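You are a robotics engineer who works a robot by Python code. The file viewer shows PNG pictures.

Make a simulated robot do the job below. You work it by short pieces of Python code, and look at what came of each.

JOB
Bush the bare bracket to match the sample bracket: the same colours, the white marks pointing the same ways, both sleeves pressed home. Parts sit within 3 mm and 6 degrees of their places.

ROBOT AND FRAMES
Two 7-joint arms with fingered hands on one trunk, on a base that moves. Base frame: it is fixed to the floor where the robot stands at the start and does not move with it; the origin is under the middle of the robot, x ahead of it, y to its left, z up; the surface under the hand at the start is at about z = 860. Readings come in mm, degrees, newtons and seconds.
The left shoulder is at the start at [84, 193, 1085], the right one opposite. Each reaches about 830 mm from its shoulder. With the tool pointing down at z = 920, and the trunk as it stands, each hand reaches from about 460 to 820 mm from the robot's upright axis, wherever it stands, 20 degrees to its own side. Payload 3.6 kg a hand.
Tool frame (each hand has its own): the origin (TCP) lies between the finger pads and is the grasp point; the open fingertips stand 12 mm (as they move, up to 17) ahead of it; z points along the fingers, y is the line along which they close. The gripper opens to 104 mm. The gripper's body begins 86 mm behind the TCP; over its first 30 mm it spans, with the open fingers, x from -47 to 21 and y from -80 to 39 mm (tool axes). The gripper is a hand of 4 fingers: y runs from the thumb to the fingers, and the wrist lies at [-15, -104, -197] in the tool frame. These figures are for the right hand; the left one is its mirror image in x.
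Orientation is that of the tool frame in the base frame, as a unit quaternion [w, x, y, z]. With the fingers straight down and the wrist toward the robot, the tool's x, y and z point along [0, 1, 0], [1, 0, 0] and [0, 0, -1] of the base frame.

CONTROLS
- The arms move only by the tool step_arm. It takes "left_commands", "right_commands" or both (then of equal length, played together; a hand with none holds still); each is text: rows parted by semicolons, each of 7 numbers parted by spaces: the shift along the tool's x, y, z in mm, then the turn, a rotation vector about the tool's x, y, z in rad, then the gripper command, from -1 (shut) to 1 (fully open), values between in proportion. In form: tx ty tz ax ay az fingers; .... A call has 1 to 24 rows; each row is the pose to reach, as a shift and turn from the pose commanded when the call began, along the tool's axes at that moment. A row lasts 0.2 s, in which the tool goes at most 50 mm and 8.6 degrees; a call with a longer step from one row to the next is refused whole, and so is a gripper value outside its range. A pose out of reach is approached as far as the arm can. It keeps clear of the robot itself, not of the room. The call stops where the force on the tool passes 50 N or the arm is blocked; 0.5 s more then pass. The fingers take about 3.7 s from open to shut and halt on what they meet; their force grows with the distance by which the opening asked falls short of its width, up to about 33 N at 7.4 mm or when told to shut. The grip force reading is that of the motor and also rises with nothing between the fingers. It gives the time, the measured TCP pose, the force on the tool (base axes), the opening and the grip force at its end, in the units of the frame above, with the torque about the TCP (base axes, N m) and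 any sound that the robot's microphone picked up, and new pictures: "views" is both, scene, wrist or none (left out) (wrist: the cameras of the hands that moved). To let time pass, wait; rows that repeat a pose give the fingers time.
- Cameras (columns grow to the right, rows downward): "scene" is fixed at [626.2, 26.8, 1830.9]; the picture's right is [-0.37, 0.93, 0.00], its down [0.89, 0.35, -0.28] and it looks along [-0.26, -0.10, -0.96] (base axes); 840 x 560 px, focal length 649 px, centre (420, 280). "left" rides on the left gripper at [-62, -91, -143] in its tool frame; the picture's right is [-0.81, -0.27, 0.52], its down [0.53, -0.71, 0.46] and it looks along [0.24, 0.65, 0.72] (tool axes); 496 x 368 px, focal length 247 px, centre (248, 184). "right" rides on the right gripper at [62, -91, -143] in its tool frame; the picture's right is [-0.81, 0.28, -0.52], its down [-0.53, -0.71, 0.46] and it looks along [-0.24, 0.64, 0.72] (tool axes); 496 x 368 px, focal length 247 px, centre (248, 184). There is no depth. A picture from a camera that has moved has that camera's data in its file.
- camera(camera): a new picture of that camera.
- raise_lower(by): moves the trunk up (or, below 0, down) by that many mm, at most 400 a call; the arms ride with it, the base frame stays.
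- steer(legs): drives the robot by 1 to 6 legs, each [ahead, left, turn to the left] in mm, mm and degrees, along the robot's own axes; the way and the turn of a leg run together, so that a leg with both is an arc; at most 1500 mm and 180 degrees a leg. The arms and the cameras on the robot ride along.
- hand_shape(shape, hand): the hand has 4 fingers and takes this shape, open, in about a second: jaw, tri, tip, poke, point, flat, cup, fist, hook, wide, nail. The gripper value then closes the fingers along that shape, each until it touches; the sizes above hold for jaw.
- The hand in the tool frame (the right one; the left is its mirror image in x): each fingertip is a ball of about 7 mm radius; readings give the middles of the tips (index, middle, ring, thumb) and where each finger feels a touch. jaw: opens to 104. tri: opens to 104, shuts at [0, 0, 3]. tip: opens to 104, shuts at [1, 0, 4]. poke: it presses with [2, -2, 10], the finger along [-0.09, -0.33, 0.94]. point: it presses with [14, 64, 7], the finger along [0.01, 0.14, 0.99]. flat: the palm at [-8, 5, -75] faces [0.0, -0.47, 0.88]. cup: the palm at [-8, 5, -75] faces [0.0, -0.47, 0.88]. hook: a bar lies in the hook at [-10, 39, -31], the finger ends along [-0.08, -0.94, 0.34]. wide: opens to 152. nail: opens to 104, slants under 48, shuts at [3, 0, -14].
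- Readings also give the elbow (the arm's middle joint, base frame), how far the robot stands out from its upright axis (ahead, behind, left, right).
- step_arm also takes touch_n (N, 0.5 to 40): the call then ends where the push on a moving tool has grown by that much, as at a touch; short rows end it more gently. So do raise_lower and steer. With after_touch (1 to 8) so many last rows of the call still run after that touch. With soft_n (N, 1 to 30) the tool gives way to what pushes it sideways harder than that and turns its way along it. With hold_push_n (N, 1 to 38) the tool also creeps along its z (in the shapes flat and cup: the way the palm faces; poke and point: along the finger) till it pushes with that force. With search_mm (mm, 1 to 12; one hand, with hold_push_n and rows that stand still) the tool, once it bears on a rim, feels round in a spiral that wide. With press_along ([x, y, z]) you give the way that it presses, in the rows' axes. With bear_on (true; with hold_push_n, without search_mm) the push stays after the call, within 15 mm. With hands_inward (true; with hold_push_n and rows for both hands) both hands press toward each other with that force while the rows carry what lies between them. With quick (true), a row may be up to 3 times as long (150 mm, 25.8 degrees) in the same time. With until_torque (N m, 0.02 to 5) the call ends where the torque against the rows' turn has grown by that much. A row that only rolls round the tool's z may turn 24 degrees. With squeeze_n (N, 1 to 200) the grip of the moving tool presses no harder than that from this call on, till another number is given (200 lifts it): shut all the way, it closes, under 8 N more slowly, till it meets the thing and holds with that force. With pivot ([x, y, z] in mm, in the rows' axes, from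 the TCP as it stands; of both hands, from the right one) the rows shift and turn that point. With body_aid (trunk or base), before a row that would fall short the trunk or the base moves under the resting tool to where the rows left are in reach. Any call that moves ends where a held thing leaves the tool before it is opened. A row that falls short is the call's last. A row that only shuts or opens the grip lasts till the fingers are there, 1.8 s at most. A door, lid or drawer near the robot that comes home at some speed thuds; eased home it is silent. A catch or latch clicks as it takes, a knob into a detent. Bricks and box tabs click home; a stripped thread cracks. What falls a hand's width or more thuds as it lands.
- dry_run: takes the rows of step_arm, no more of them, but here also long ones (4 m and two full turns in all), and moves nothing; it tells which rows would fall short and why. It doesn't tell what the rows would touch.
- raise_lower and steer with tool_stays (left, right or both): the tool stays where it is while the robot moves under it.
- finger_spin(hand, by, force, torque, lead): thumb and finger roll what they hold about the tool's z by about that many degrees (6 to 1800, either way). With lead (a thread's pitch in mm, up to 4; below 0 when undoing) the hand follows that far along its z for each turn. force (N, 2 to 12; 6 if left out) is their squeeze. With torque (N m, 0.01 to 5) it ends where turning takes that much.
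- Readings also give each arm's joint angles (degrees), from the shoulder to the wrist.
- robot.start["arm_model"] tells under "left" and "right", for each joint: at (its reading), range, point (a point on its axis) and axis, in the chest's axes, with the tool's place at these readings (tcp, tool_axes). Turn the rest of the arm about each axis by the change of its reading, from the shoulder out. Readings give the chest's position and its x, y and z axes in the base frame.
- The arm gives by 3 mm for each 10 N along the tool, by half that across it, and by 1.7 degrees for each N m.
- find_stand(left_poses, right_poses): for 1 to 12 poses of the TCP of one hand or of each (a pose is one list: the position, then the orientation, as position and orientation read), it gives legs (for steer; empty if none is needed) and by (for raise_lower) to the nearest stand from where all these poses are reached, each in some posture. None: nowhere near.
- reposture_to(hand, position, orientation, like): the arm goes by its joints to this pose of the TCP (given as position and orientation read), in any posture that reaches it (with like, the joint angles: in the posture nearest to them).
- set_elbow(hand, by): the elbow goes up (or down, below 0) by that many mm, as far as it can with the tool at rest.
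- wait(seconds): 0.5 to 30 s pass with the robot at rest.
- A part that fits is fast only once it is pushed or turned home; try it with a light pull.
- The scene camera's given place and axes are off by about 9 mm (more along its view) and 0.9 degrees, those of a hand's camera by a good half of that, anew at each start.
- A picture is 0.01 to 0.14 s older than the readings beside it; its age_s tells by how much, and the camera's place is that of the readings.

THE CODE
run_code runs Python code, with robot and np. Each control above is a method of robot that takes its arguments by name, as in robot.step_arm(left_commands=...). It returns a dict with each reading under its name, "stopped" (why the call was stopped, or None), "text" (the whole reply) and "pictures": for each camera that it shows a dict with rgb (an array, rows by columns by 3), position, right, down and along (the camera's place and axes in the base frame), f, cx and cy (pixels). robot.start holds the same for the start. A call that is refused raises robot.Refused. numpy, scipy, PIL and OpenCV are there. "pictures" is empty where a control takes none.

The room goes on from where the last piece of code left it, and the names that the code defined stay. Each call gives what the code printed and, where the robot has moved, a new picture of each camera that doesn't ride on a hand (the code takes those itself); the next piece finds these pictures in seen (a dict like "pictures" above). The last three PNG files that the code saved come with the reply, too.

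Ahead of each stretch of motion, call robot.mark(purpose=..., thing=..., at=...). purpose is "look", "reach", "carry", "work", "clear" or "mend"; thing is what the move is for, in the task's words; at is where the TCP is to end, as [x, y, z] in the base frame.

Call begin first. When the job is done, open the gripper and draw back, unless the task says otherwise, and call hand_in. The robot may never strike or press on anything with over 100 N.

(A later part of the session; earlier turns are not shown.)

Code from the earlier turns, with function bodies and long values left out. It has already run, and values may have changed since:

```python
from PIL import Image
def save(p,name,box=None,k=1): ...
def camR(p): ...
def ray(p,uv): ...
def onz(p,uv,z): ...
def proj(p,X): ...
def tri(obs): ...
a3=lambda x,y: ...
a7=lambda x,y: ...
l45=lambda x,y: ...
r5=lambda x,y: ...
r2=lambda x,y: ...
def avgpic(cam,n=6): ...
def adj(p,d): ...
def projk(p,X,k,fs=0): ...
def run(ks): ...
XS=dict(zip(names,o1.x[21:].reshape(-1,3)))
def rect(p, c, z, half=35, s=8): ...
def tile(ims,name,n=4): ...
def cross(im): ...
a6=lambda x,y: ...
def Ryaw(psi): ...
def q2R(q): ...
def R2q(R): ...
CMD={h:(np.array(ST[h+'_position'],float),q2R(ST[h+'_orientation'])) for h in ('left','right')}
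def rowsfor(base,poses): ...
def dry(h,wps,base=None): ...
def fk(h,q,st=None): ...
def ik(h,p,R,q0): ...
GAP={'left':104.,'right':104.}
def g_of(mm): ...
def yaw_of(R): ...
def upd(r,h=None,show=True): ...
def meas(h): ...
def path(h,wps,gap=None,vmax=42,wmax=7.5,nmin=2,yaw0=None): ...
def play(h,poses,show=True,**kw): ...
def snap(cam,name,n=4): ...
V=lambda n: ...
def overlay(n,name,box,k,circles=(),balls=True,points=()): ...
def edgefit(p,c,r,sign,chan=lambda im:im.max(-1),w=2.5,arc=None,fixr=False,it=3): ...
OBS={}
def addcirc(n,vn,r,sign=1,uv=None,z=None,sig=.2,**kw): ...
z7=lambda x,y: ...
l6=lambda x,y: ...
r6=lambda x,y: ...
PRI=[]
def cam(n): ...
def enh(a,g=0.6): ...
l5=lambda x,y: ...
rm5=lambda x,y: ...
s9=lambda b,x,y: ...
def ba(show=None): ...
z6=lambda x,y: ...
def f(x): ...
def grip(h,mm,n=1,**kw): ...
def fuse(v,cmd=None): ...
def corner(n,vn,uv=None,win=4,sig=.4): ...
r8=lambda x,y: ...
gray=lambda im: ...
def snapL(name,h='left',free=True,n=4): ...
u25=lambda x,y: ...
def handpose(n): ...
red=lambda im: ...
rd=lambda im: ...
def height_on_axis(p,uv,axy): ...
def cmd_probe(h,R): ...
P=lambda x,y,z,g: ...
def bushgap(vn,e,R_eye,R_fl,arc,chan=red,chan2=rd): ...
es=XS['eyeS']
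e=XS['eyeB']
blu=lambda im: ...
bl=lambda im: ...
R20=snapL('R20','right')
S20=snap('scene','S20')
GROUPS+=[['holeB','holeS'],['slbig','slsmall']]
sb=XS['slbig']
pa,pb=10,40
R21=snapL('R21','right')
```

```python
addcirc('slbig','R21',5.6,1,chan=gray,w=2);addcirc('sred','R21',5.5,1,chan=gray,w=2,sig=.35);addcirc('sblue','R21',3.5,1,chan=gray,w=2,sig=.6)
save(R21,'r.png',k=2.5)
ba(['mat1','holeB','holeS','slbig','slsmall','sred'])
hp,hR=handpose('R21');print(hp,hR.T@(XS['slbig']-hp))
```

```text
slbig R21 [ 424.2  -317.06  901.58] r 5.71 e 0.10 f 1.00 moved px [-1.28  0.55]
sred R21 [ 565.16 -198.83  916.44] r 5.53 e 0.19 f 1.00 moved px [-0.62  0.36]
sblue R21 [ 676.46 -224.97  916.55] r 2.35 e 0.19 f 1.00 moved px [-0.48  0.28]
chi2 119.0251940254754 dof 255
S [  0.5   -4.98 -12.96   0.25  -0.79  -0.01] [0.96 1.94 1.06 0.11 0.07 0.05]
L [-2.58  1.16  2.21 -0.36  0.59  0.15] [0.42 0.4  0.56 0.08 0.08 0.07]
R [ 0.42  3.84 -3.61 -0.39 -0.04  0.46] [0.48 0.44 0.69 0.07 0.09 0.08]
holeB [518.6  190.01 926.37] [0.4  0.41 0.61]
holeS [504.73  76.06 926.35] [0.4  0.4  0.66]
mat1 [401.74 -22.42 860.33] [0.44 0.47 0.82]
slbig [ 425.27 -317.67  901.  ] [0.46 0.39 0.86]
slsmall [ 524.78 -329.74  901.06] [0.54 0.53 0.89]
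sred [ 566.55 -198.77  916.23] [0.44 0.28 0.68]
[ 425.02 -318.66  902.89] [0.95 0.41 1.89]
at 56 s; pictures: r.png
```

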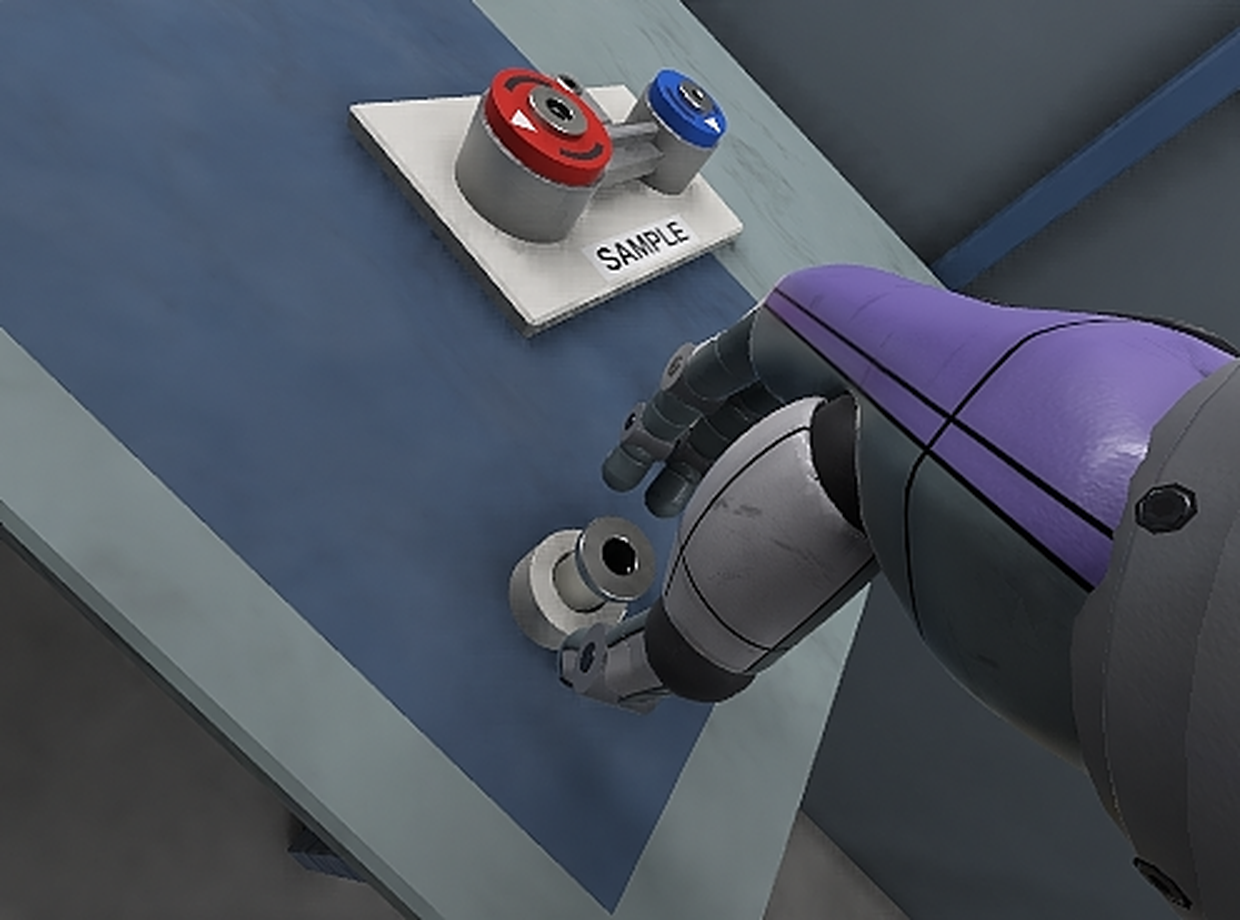

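```python
Ry=Ryaw(10)
play('right',[P(425.6,-317.2,901.9,0),P(425.6,-317.2,901.9,0),P(425.6,-317.2,901.9,0),P(425.6,-317.2,901.9,0),P(425.6,-317.2,901.9,0),P(425.6,-317.2,901.9,0),P(425.6,-317.2,901.9,0)],squeeze_n=18)
R22=snapL('R22','right');sb=XS['slbig']
print(edgefit(cam('R22'),sb,5.6,1,gray,w=2))
overlay('R22','a.png',(186,150,306,300),7,[(*sb,13),(*sb,5.4)])
```

```text
time: 58.1
right_position: [423.7, -318.2, 902.2]
right_orientation: [0.0, 0.643, 0.766, -0.001]
right_contact_force: [0.9, -0.5, -0.3]
right_mean force: [-0.17, 0.07, -0.06]
right_wrist_torque: [0.0, -0.03, 0.0]
right_finger_gap: 13.8
right_finger_force: 15.8
right_shape: tri
right_fingertips: [[9.1, 9.1, 4.7], [-9.0, 11.6, 3.6], [-25.0, -7.2, -57.9], [-0.4, -14.2, 2.5]]
right_touch: [[5.5, 8.1, 0.7], [-6.4, 8.1, 1.6], -, [0.3, -10.2, -0.7]]
right_joint angles: [95.4, 96.6, -60.9, 134.0, -106.6, 57.0, -145.6]
right_elbow: [81.1, -504.8, 1102.6]
right joints allow a turn about the tool's z of: [330.0, -10.0]
robot x, y, heading: [-0.2, -0.1, -0.1]
chest position: [68.2, 0.4, 1097.8]
yaw 9.98 tilt [-0.07 -0.09]
R22 [ 423.7  -318.2   902.2   423.83 -316.77  903.08  425.6  -317.2   901.9 ]
(array([ 426.18, -319.23,  901.  ]), np.float64(5.129382635938657), np.float64(0.3277115763925904), np.float64(0.5277777777777778))
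at 58 s; pictures: scene, a.png
```

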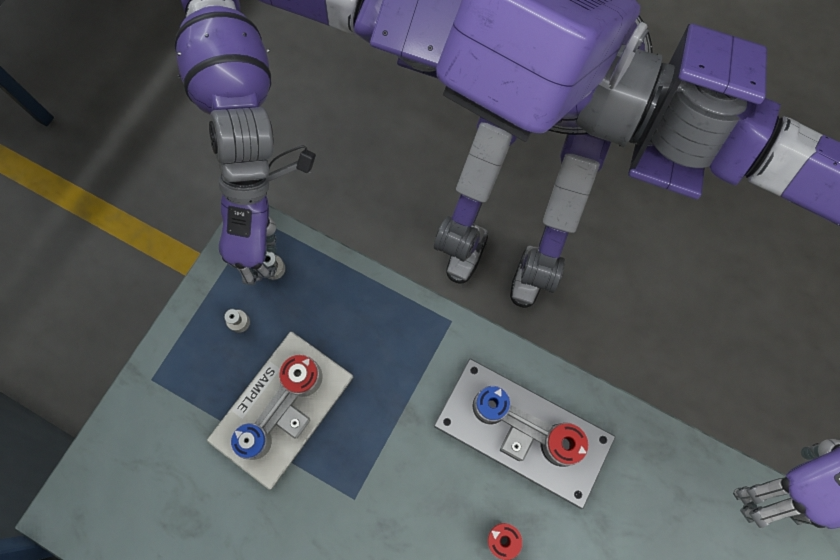

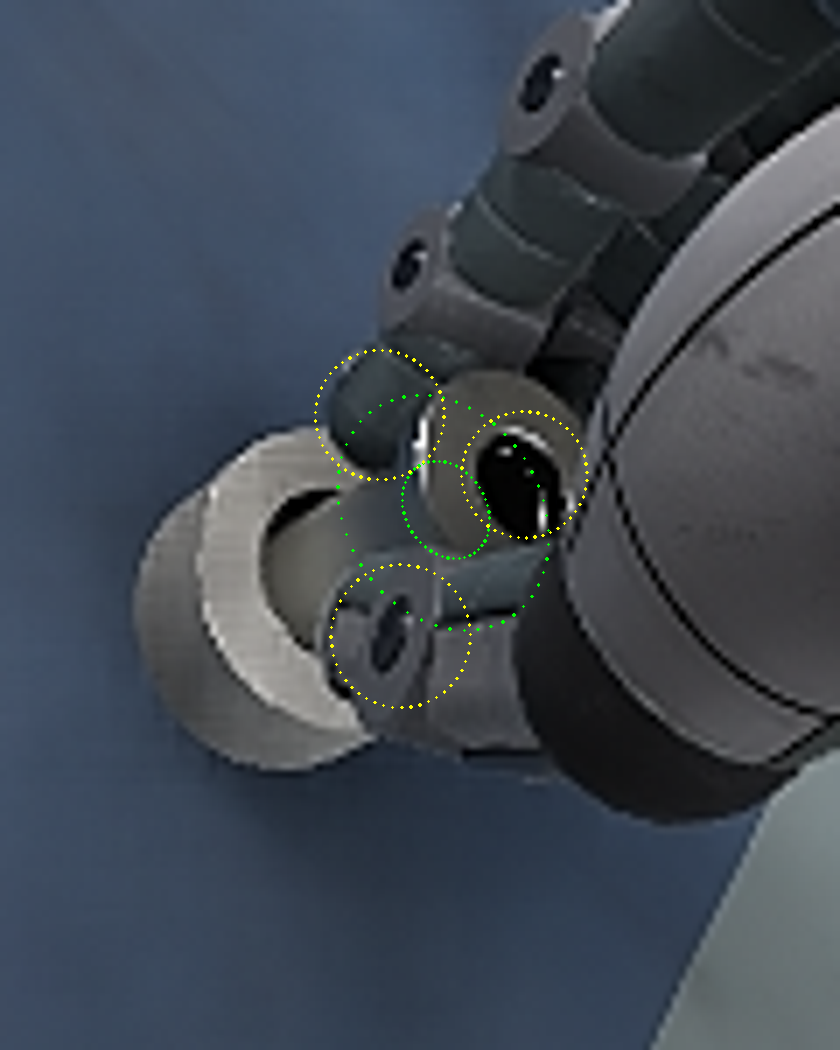

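```python
S22=snap('scene','S22')
save(S22,'s.png',(240,235,300,295),14)
hp,hR=handpose('R22');print(hp)
for z in (905,907,909,911):
    c=onz(cam('R22'),(260.3,219.1),z);f=edgefit(cam('R22'),c,5.6,1,gray,w=1.5);print(z,f[:2],hR.T@(f[0]-hp),(proj(cam('S22'),f[0])-[240,235])*14)
save(dict(rgb=enh(R22['rgb'],.7)),'r.png',(200,185,285,270),12)
```

```text
[ 424.38 -317.39  902.39]
905 (array([ 430.85, -322.4 ,  905.  ]), np.float64(5.667107453580258)) [-6.05  5.51 -2.62] [317.33 376.9 ]
907 (array([ 429.3, -321.7,  907. ]), np.float64(5.575937940935623)) [-5.1   4.1  -4.61] [324.75 360.78]
909 (array([ 427.73, -321.02,  909.  ]), np.float64(5.500305237365422)) [-4.16  2.66 -6.61] [332.11 344.42]
911 (array([ 426.16, -320.34,  911.  ]), np.float64(5.420621184028442)) [-3.21  1.23 -8.61] [339.57 328.04]
at 58 s; pictures: s.png, r.png
```

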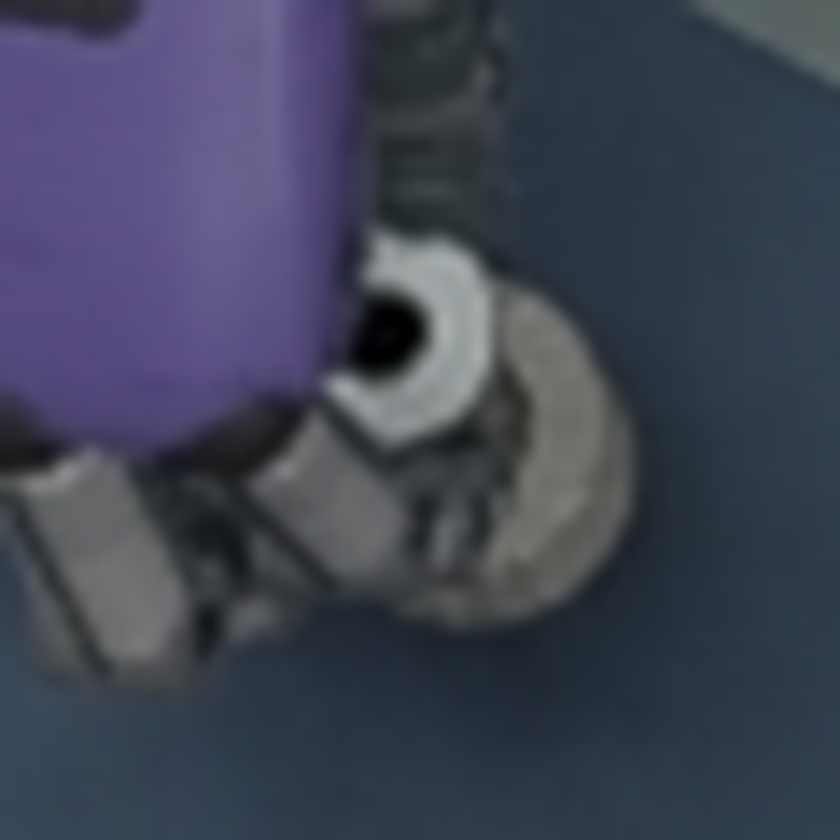

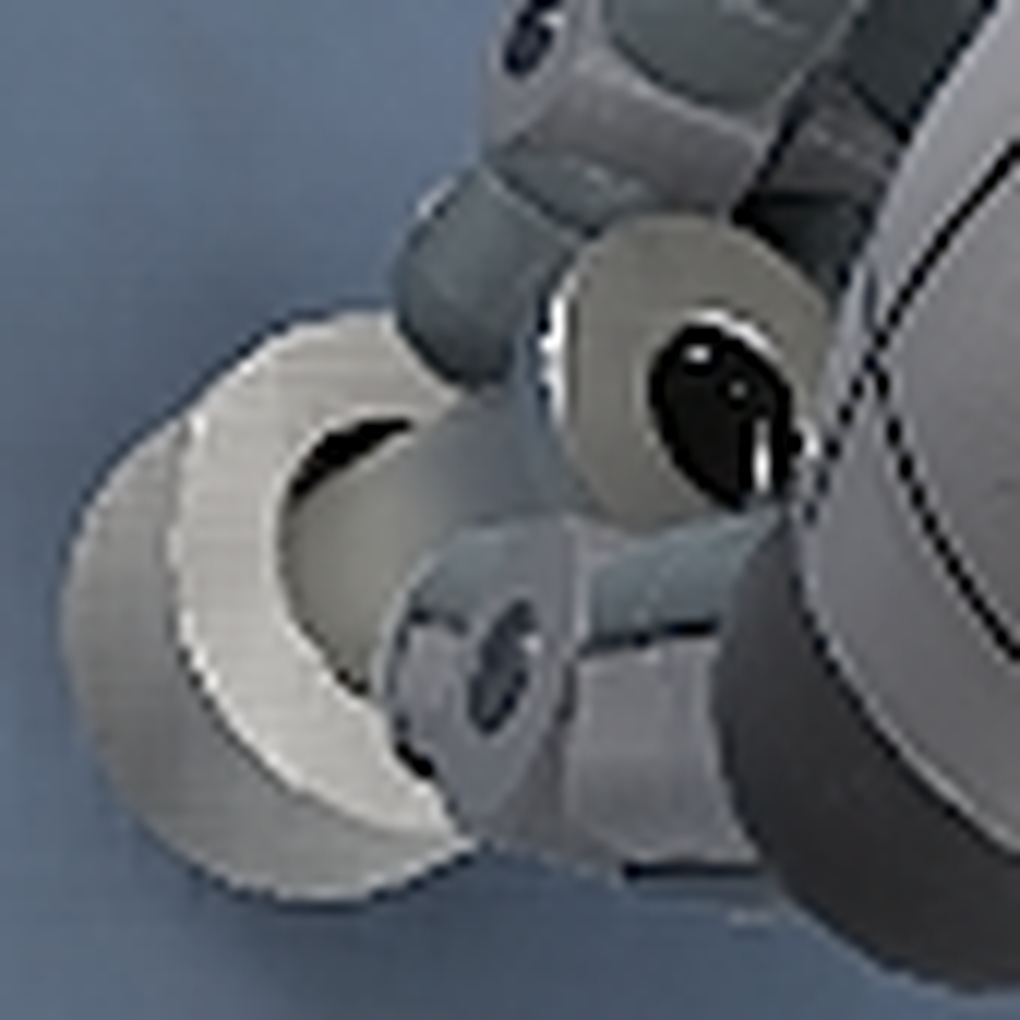

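```python
R23=snapL('R23','right')
print(np.abs(R23['rgb']-R22['rgb']).mean())
save(dict(rgb=enh(R23['rgb'],.7)),'r.png',(200,185,285,270),12)
save(dict(rgb=enh(R21['rgb'],.7)),'q.png',(200,185,285,270),12)
```

```text
R23 [ 423.7  -318.2   902.2   423.83 -316.77  903.08  425.6  -317.2   901.9 ]
1.2347890917192614
at 58 s; pictures: r.png, q.png
```

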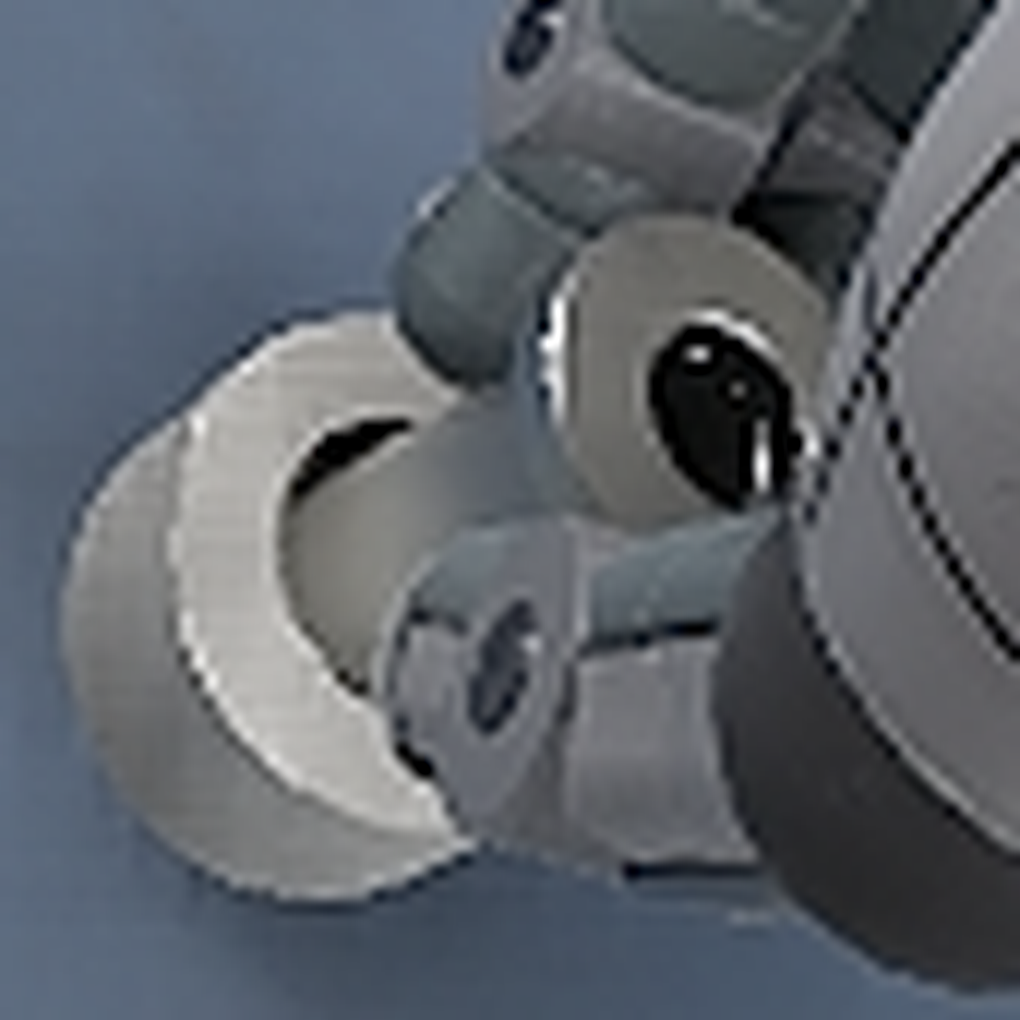

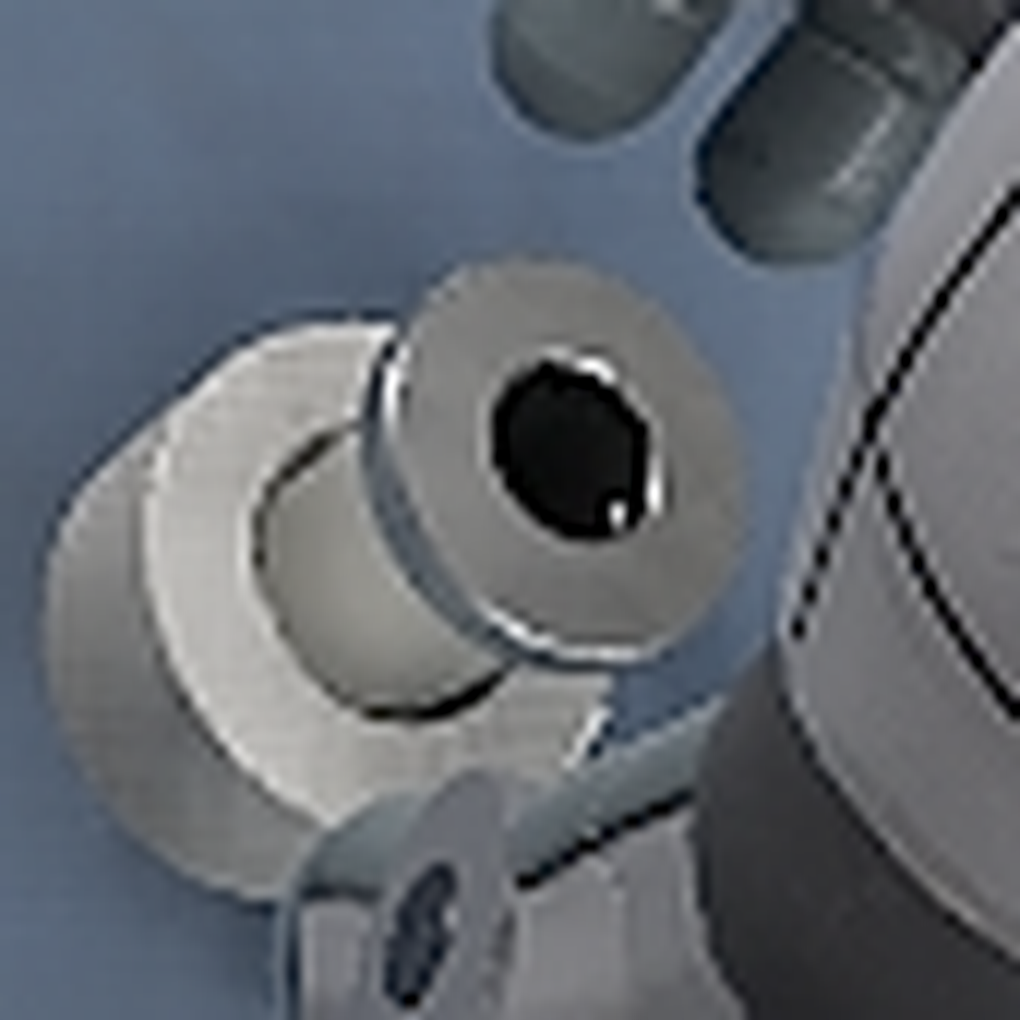

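```python
S23=snap('scene','S23',8)
ims=[np.array(Image.fromarray(enh(p['rgb'],.8).astype(np.uint8)).crop((250,245,290,285)).resize((720,720),Image.BICUBIC)) for p in (S20,S23)]
tile(ims,'s.png',2)
print((proj(cam('S23'),XS['slbig'])-[250,245])*18,(OBS[('slbig','S0')][0]-[250,245])*18)
for X in ([429.3,-321.7,907],[427.7,-321,909],[426.2,-320.3,911]): print((proj(cam('S23'),X)-[250,245])*18)
```

```text
[317.81 280.49] [321.21 280.39]
[237.56 283.86]
[247.4 262.6]
[256.76 242.32]
at 58 s; pictures: s.png
```

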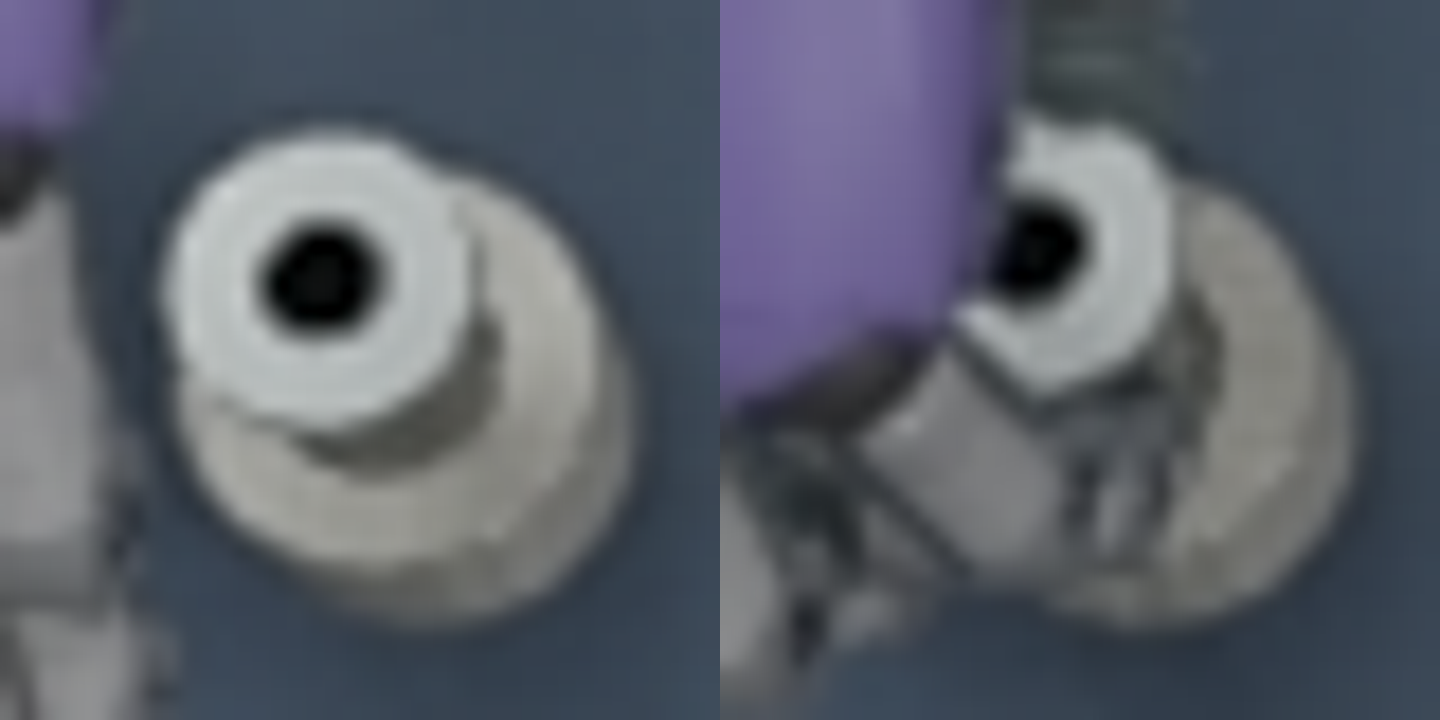

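```python
print(S23['age_s'],R23['age_s'])
upd(robot.wait(seconds=0.5),'right')
R24=snapL('R24','right');S24=snap('scene','S24')
save(dict(rgb=enh(R24['rgb'],.7)),'r.png',(200,185,285,270),12)
ims=[np.array(Image.fromarray(enh(p['rgb'],.8).astype(np.uint8)).crop((250,245,290,285)).resize((720,720),Image.BICUBIC)) for p in (S20,S24)]
tile(ims,'s.png',2)
```

```text
0.096 0.045
time: 58.6
right_position: [424.2, -318.3, 902.4]
right_orientation: [0.0, 0.643, 0.766, -0.001]
right_contact_force: [1.1, -0.5, 0.1]
right_mean force: [1.23, -0.28, -0.18]
right_wrist_torque: [-0.01, -0.04, 0.0]
right_finger_gap: 11.5
right_finger_force: 18.5
right_shape: tri
right_fingertips: [[10.1, 6.2, 2.7], [-8.9, 11.2, 3.2], [-24.6, -6.2, -63.5], [-0.4, -14.2, 2.5]]
right_touch: [[6.4, 6.9, 0.9], [-6.1, 8.2, 2.8], -, [-0.1, -10.3, -1.2]]
right_joint angles: [95.4, 96.6, -60.9, 134.0, -106.7, 56.9, -145.6]
right_elbow: [81.1, -504.8, 1102.6]
robot x, y, heading: [-0.2, -0.1, -0.1]
chest position: [68.3, 0.4, 1097.8]
yaw 9.98 tilt [-0.07 -0.09]
R24 [ 424.2  -318.3   902.4   424.21 -316.89  903.15  425.6  -317.2   901.9 ]
at 59 s; pictures: scene, r.png, s.png
```

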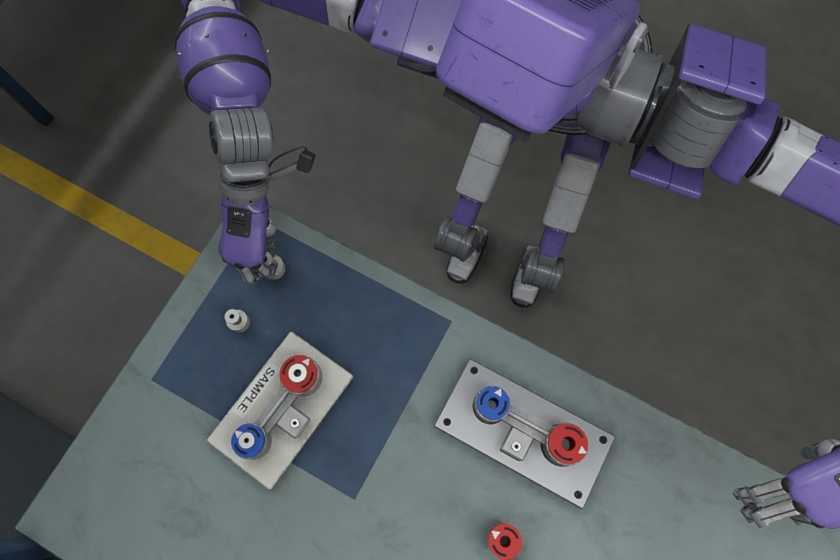

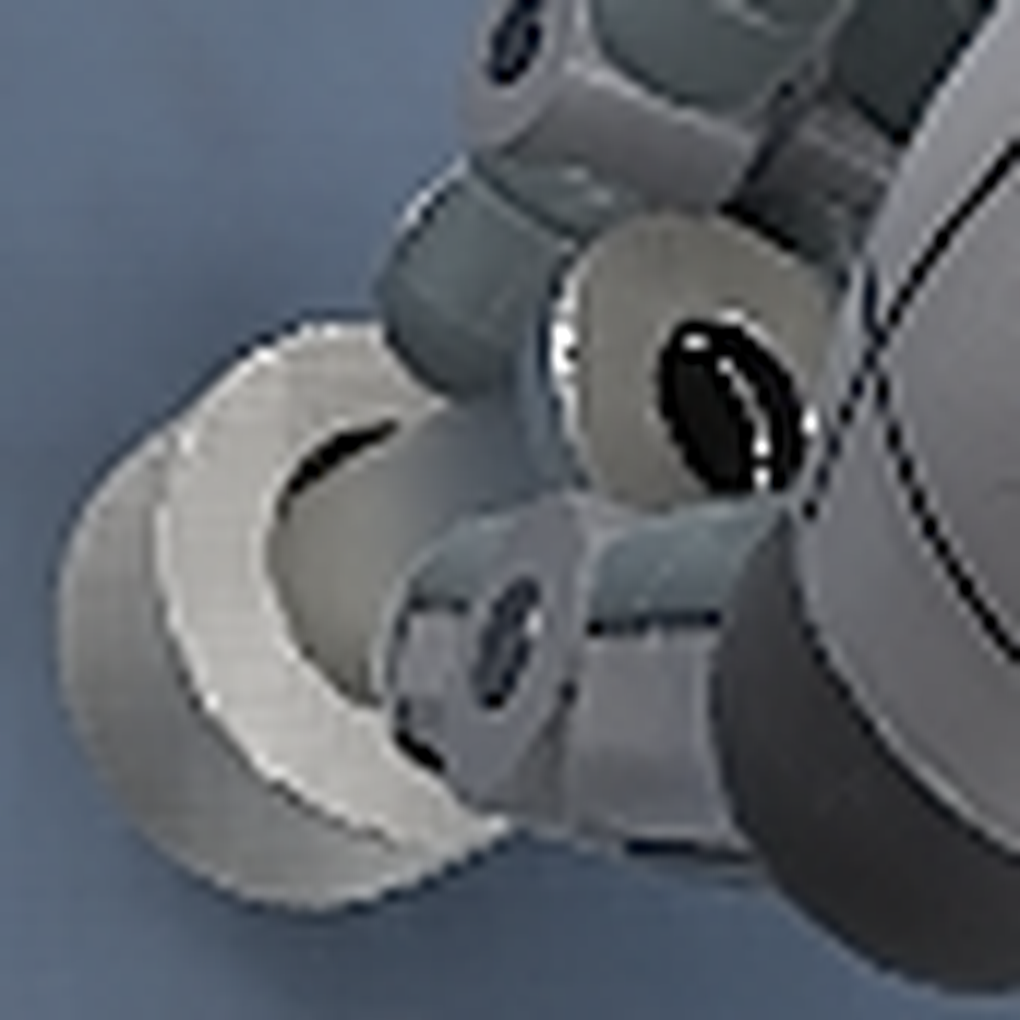

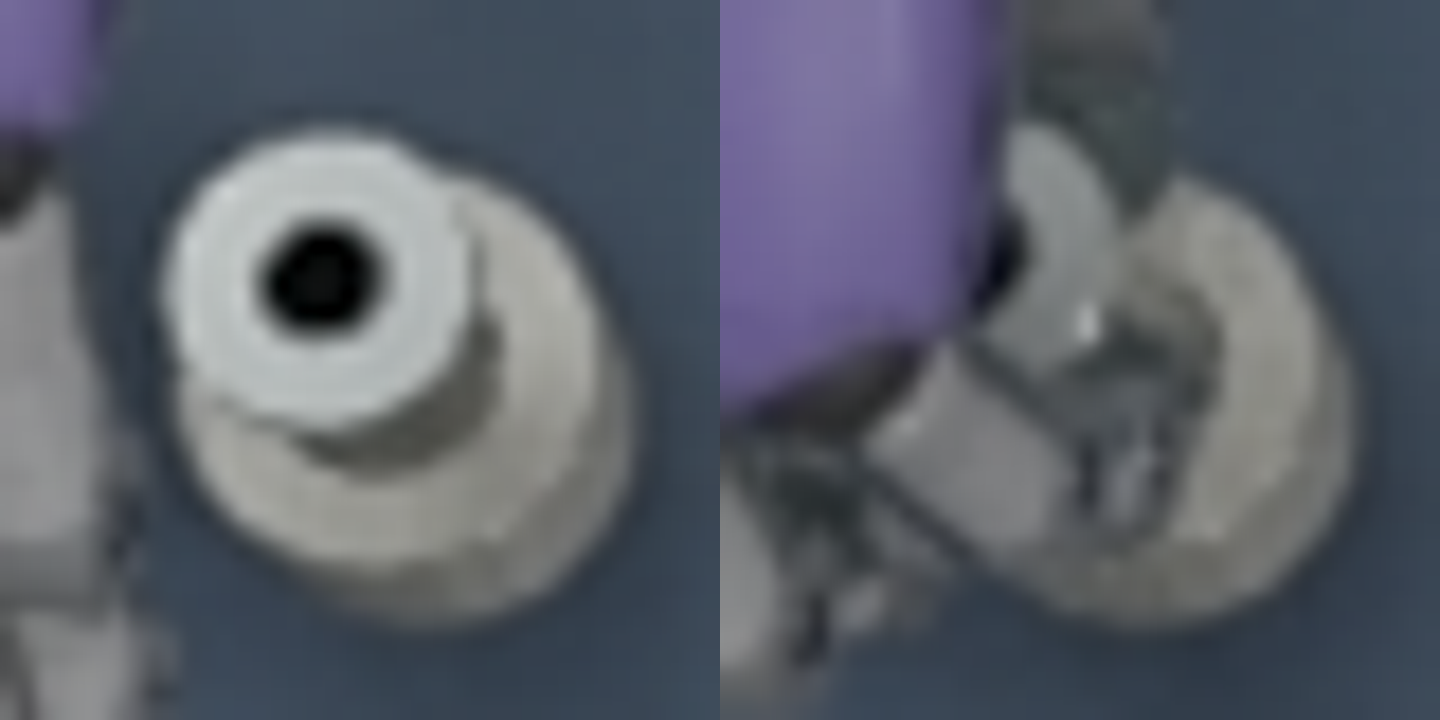

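```python
for vn in ('R20','R21'):
    f=edgefit(cam(vn),[sb[0],sb[1],877],17.5,-1,gray,arc=(60,230),w=2);print(f[:2],height_on_axis(cam(vn),proj(cam(vn),f[0]),sb))
robot.mark(purpose='mend',thing='big sleeve',at=[425.3,-317.7,890.5])
grip('right',40)
R25=snapL('R25','right');S25=snap('scene','S25')
print(edgefit(cam('R25'),sb,5.6,1,gray,w=2),edgefit(cam('S25'),sb,5.4,1,gray,w=2))
overlay('R25','a.png',(186,150,306,300),7,[(*sb,13),(*sb,5.4),(sb[0],sb[1],877,17.5)])
```

```text
(array([ 425.74, -318.05,  877.  ]), np.float64(18.43475778333265)) (np.float64(878.1168157973119), array([-0.06, -0.15]))
(array([ 425.38, -317.66,  877.  ]), np.float64(18.017788107947446)) (np.float64(877.1612621442401), array([0.02, 0.05]))
time: 60.0
right_position: [423.7, -318.2, 902.7]
right_orientation: [0.0, 0.643, 0.766, -0.001]
right_contact_force: [0.0, 0.1, 0.9]
right_mean force: [0.53, -0.09, -0.14]
right_wrist_torque: [0.01, 0.0, 0.02]
right_finger_gap: 40.8
right_finger_force: 0.2
right_shape: tri
right_fingertips: [[8.8, 26.5, 3.7], [-7.4, 26.8, 3.7], [-25.0, -7.4, -55.7], [-0.3, -28.3, 2.8]]
right_joint angles: [95.5, 96.7, -60.9, 134.0, -106.6, 57.0, -145.6]
right_elbow: [81.1, -504.8, 1102.6]
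right joints allow a turn about the tool's z of: [330.0, -10.0]
robot x, y, heading: [-0.2, -0.1, -0.1]
chest position: [68.1, 0.5, 1097.8]
yaw 9.98 tilt [-0.07 -0.09]
R25 [ 423.7  -318.2   902.7   423.84 -316.78  903.49  425.6  -317.2   901.9 ]
(array([ 425.87, -317.12,  901.  ]), np.float64(5.87077547629839), np.float64(0.09918140065202463), np.float64(0.9861111111111112)) (array([ 425.55, -317.06,  901.  ]), np.float64(5.560545106663073), np.float64(0.10088809060935588), np.float64(0.9166666666666666))
at 60 s; pictures: scene, a.png
```

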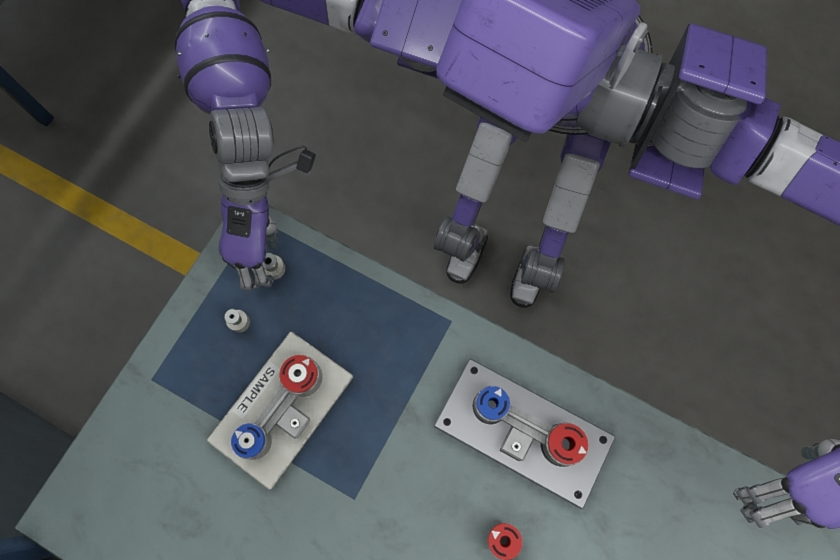

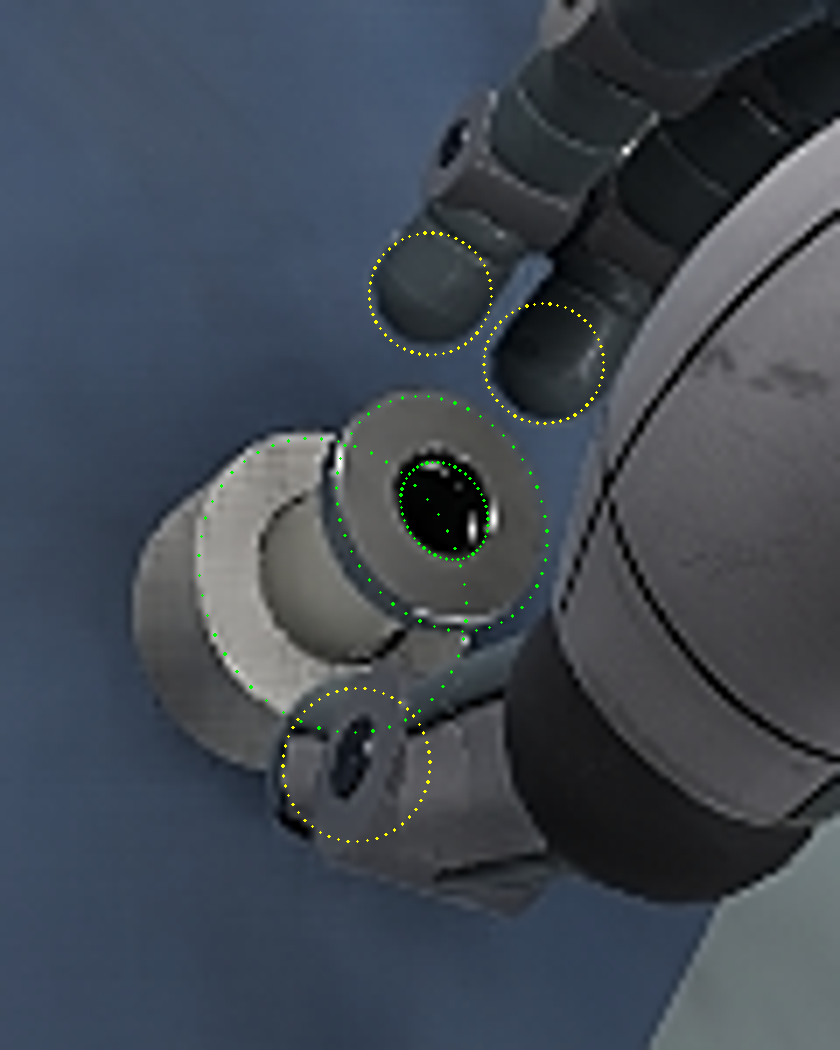

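```python
robot.mark(purpose='reach',thing='big sleeve',at=[425.5,-317.4,890.3])
play('right',[P(426.0,-317.2,898,40),P(426.3,-317.2,893,40),P(426.3,-317.2,890,40),P(426.3,-317.2,890,0),P(426.3,-317.2,890,0),P(426.3,-317.2,890,0)],squeeze_n=12)
R26=snapL('R26','right');S26=snap('scene','S26')
print(edgefit(cam('R26'),sb,5.6,1,gray,w=2),edgefit(cam('S26'),sb,5.4,1,gray,w=2))
overlay('R26','a.png',(186,150,306,300),7,[(*sb,13),(*sb,5.4),(sb[0],sb[1],877.5,18)])
ims=[np.array(Image.fromarray(enh(p['rgb'],.8).astype(np.uint8)).crop((250,245,290,285)).resize((720,720),Image.BICUBIC)) for p in (S25,S26)]
tile(ims,'s.png',2)
```

```text
time: 63.4
right_position: [426.0, -316.3, 889.8]
right_orientation: [-0.001, 0.643, 0.766, 0.0]
right_contact_force: [-0.6, 0.7, 0.8]
right_mean force: [0.07, -0.27, 0.72]
right_wrist_torque: [-0.01, 0.01, 0.01]
right_finger_gap: 10.9
right_finger_force: 8.6
right_shape: tri
right_fingertips: [[8.1, 9.6, 4.0], [-7.7, 9.2, 3.4], [-25.4, -6.3, -63.4], [-0.4, -15.8, 3.0]]
right_touch: [[6.5, 5.9, 3.2], [-5.7, 5.0, 2.5], -, [0.0, -10.9, 2.9]]
right_joint angles: [94.0, 96.2, -62.2, 133.9, -109.0, 55.3, -144.6]
right_elbow: [85.1, -505.2, 1102.0]
right joints allow a turn about the tool's z of: [330.0, -10.0]
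robot x, y, heading: [-0.2, -0.1, -0.1]
chest position: [68.1, 0.5, 1097.8]
yaw 9.98 tilt [-0.09  0.07]
R26 [ 426.   -316.3   889.8   425.76 -315.36  889.87  426.3  -317.2   890.  ]
(array([ 426.36, -316.08,  901.  ]), np.float64(5.653787068567255), np.float64(0.10766871789058019), np.float64(0.9861111111111112)) (array([ 425.69, -316.2 ,  901.  ]), np.float64(5.2235356316001385), np.float64(0.1208546396373773), np.float64(0.5972222222222222))
at 63 s; pictures: scene, a.png, s.png
```

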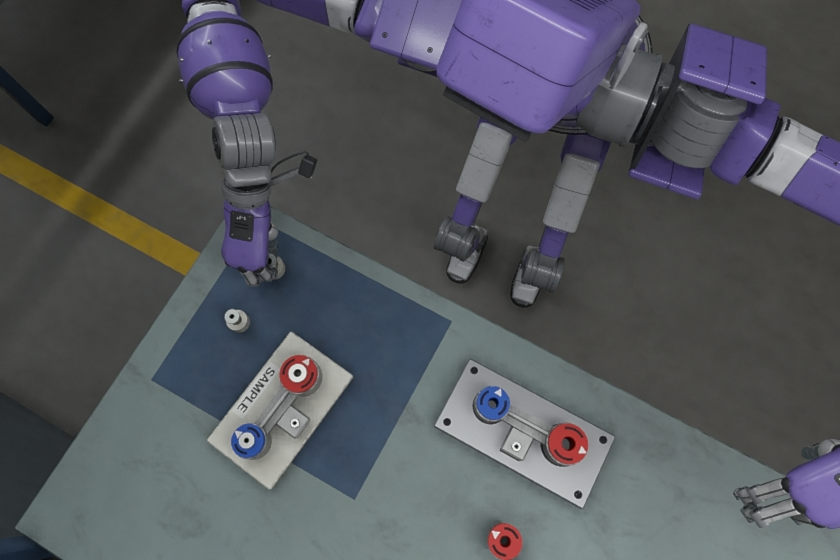

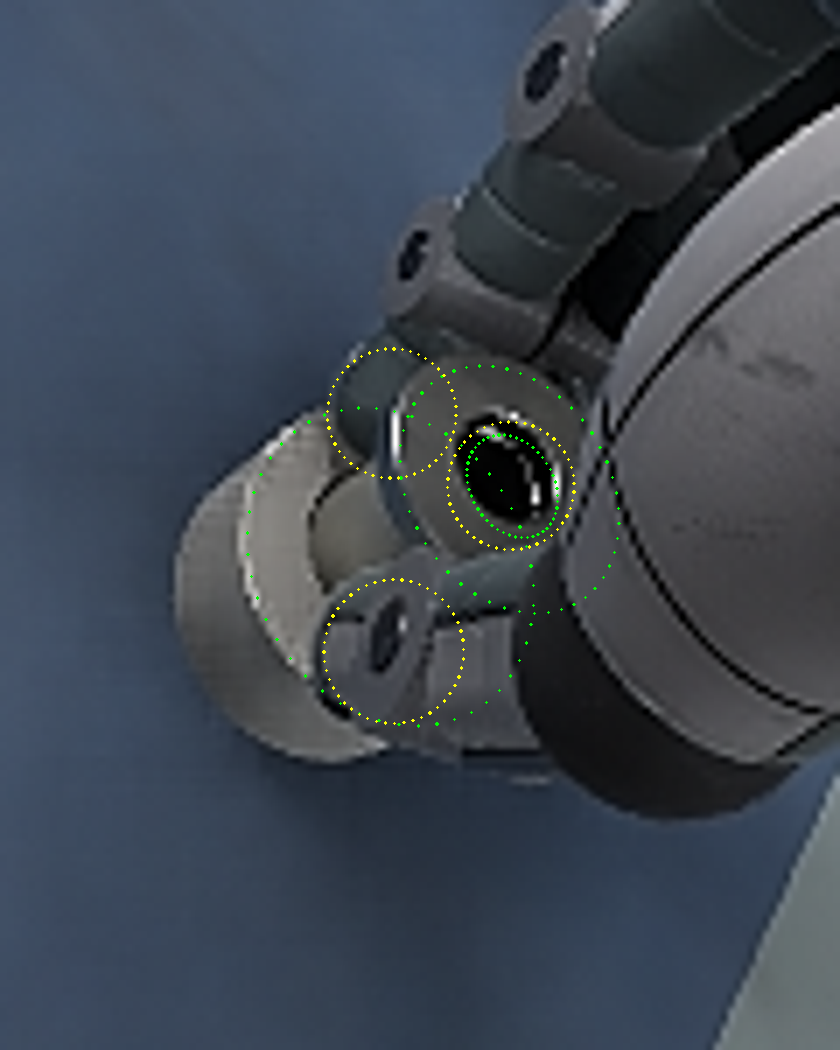

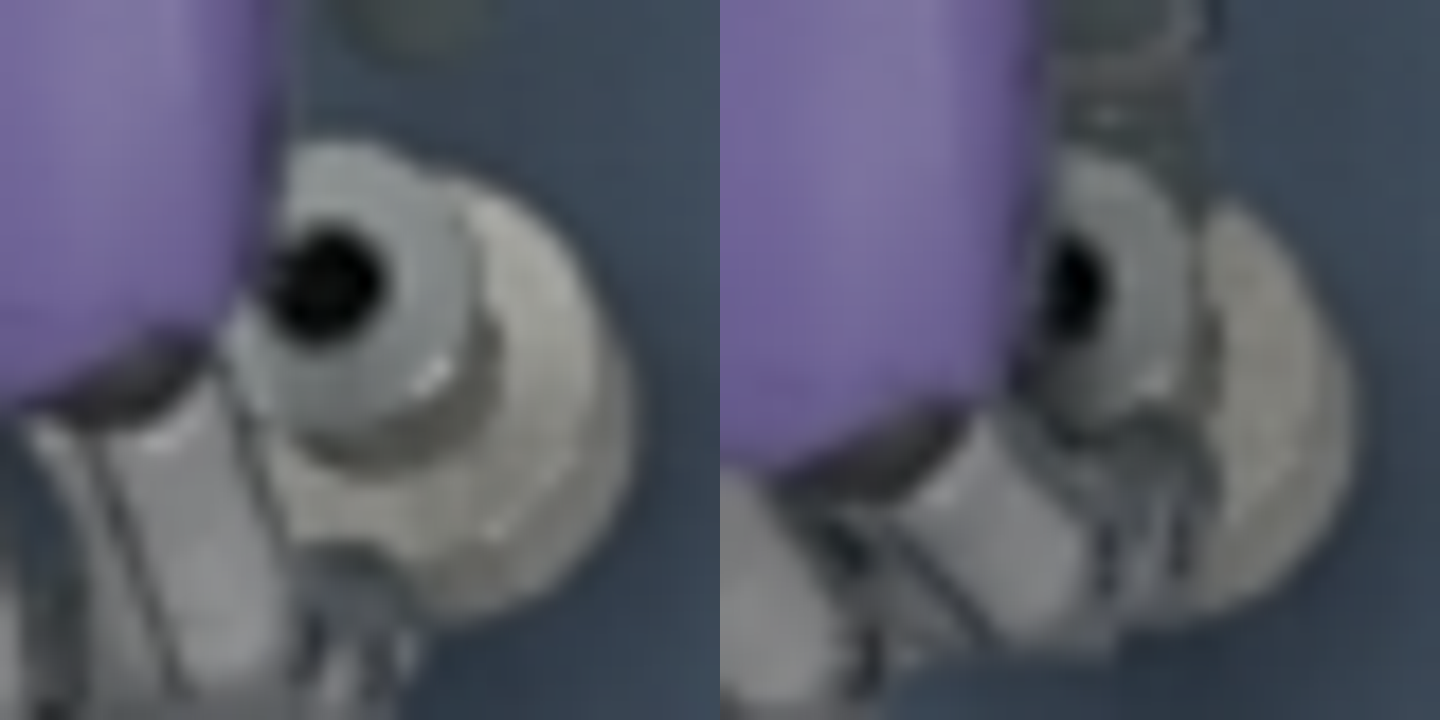

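```python
hB=XS['holeB'];hS=XS['holeS']
def liftpath(h,dz,wps,steps=(3,8,15,24),**kw):
    keep=CMD[h];p0,R=keep;ps=[(p0+[0,0,s],R,g_of(GAP[h])) for s in steps]
    CMD[h]=(ps[-1][0],R);ps+=path(h,[(p0[0],p0[1],dz,yaw_of(R))]+wps,**kw);CMD[h]=keep;return ps
ps=liftpath('right',1000,[(519,190.5,1010,40),(519,190.5,976,40)])
print(np.array([np.r_[p,yaw_of(R),g] for p,R,g in ps]))
d=robot.dry_run(right_commands=rowsfor(CMD['right'],ps));print(len(ps),d['text'])
if 'every row is in reach' in d['text']:
    robot.mark(purpose='carry',thing='big sleeve',at=[519,190.5,938])
    play('right',ps)
    R27=snapL('R27','right');S27=snap('scene','S27');L27=snapL('L27',free=False)
    save(R27,'r.png',k=2.5);save(L27,'l.png',(280,0,440,160),6)
    overlay('R27','a.png',(176,150,306,310),7,[(*hB,27),(*hB,9)],balls=False)
```

```text
[[ 426.3  -317.2   893.     10.     -1.  ]
 [ 426.3  -317.2   898.     10.     -1.  ]
 [ 426.3  -317.2   905.     10.     -1.  ]
 [ 426.3  -317.2   914.     10.     -1.  ]
 [ 426.77 -314.64  930.46   10.15   -1.  ]
 [ 430.24 -295.63  957.26   11.27   -1.  ]
 [ 436.78 -259.79  977.48   13.39   -1.  ]
 [ 443.98 -220.35  989.34   15.72   -1.  ]
 [ 451.38 -179.84  996.69   18.12   -1.  ]
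 [ 458.85 -138.93 1001.25   20.53   -1.  ]
 [ 466.35  -97.85 1003.89   22.96   -1.  ]
 [ 473.86  -56.7  1005.12   25.39   -1.  ]
 [ 481.38  -15.54 1005.61   27.82   -1.  ]
 [ 488.9    25.62 1005.47   30.26   -1.  ]
 [ 496.41   66.77 1004.46   32.69   -1.  ]
 [ 503.91  107.87 1002.1    35.12   -1.  ]
 [ 511.37  148.73  997.17   37.53   -1.  ]
 [ 517.14  180.31  988.06   39.4    -1.  ]
 [ 519.    190.5   976.     40.     -1.  ]]
19 every row is in reach
right fingertips at the last pose, as now bent (base frame): [[521.0, 203.0, 972.0], [531.0, 190.0, 973.0], [530.0, 167.0, 1039.0], [507.0, 180.0, 973.0]]
time: 67.7
right_position: [519.5, 189.3, 975.8]
right_orientation: [0.0, 0.424, 0.906, 0.0]
right_contact_force: [0.1, 0.1, -1.0]
right_wrist_torque: [0.0, 0.0, 0.02]
right_finger_gap: 9.2
right_finger_force: 8.5
right_shape: tri
right_fingertips: [[8.3, 8.7, 3.9], [-9.6, 8.4, 4.1], [-24.5, -3.5, -65.9], [-1.5, -16.0, 2.9]]
right_touch: [[6.1, 5.3, 3.1], [-6.0, 5.4, 4.0], -, [0.4, -10.9, 1.3]]
right_joint angles: [120.9, -1.2, -70.9, 85.0, -119.9, 81.7, -137.3]
right_elbow: [396.6, -159.6, 1080.7]
right joints allow a turn about the tool's z of: [60.0, -20.0]
robot x, y, heading: [-0.2, -0.1, -0.1]
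chest position: [68.2, 0.4, 1097.4]
yaw 39.84 tilt [0. 0.]
R27 [519.5  189.3  975.8  517.04 189.76 975.09 519.   190.5  976.  ]
L27 [ 480.6   401.7  1060.2   480.77  400.91 1061.21]
at 68 s; pictures: scene, r.png, l.png, a.png
```

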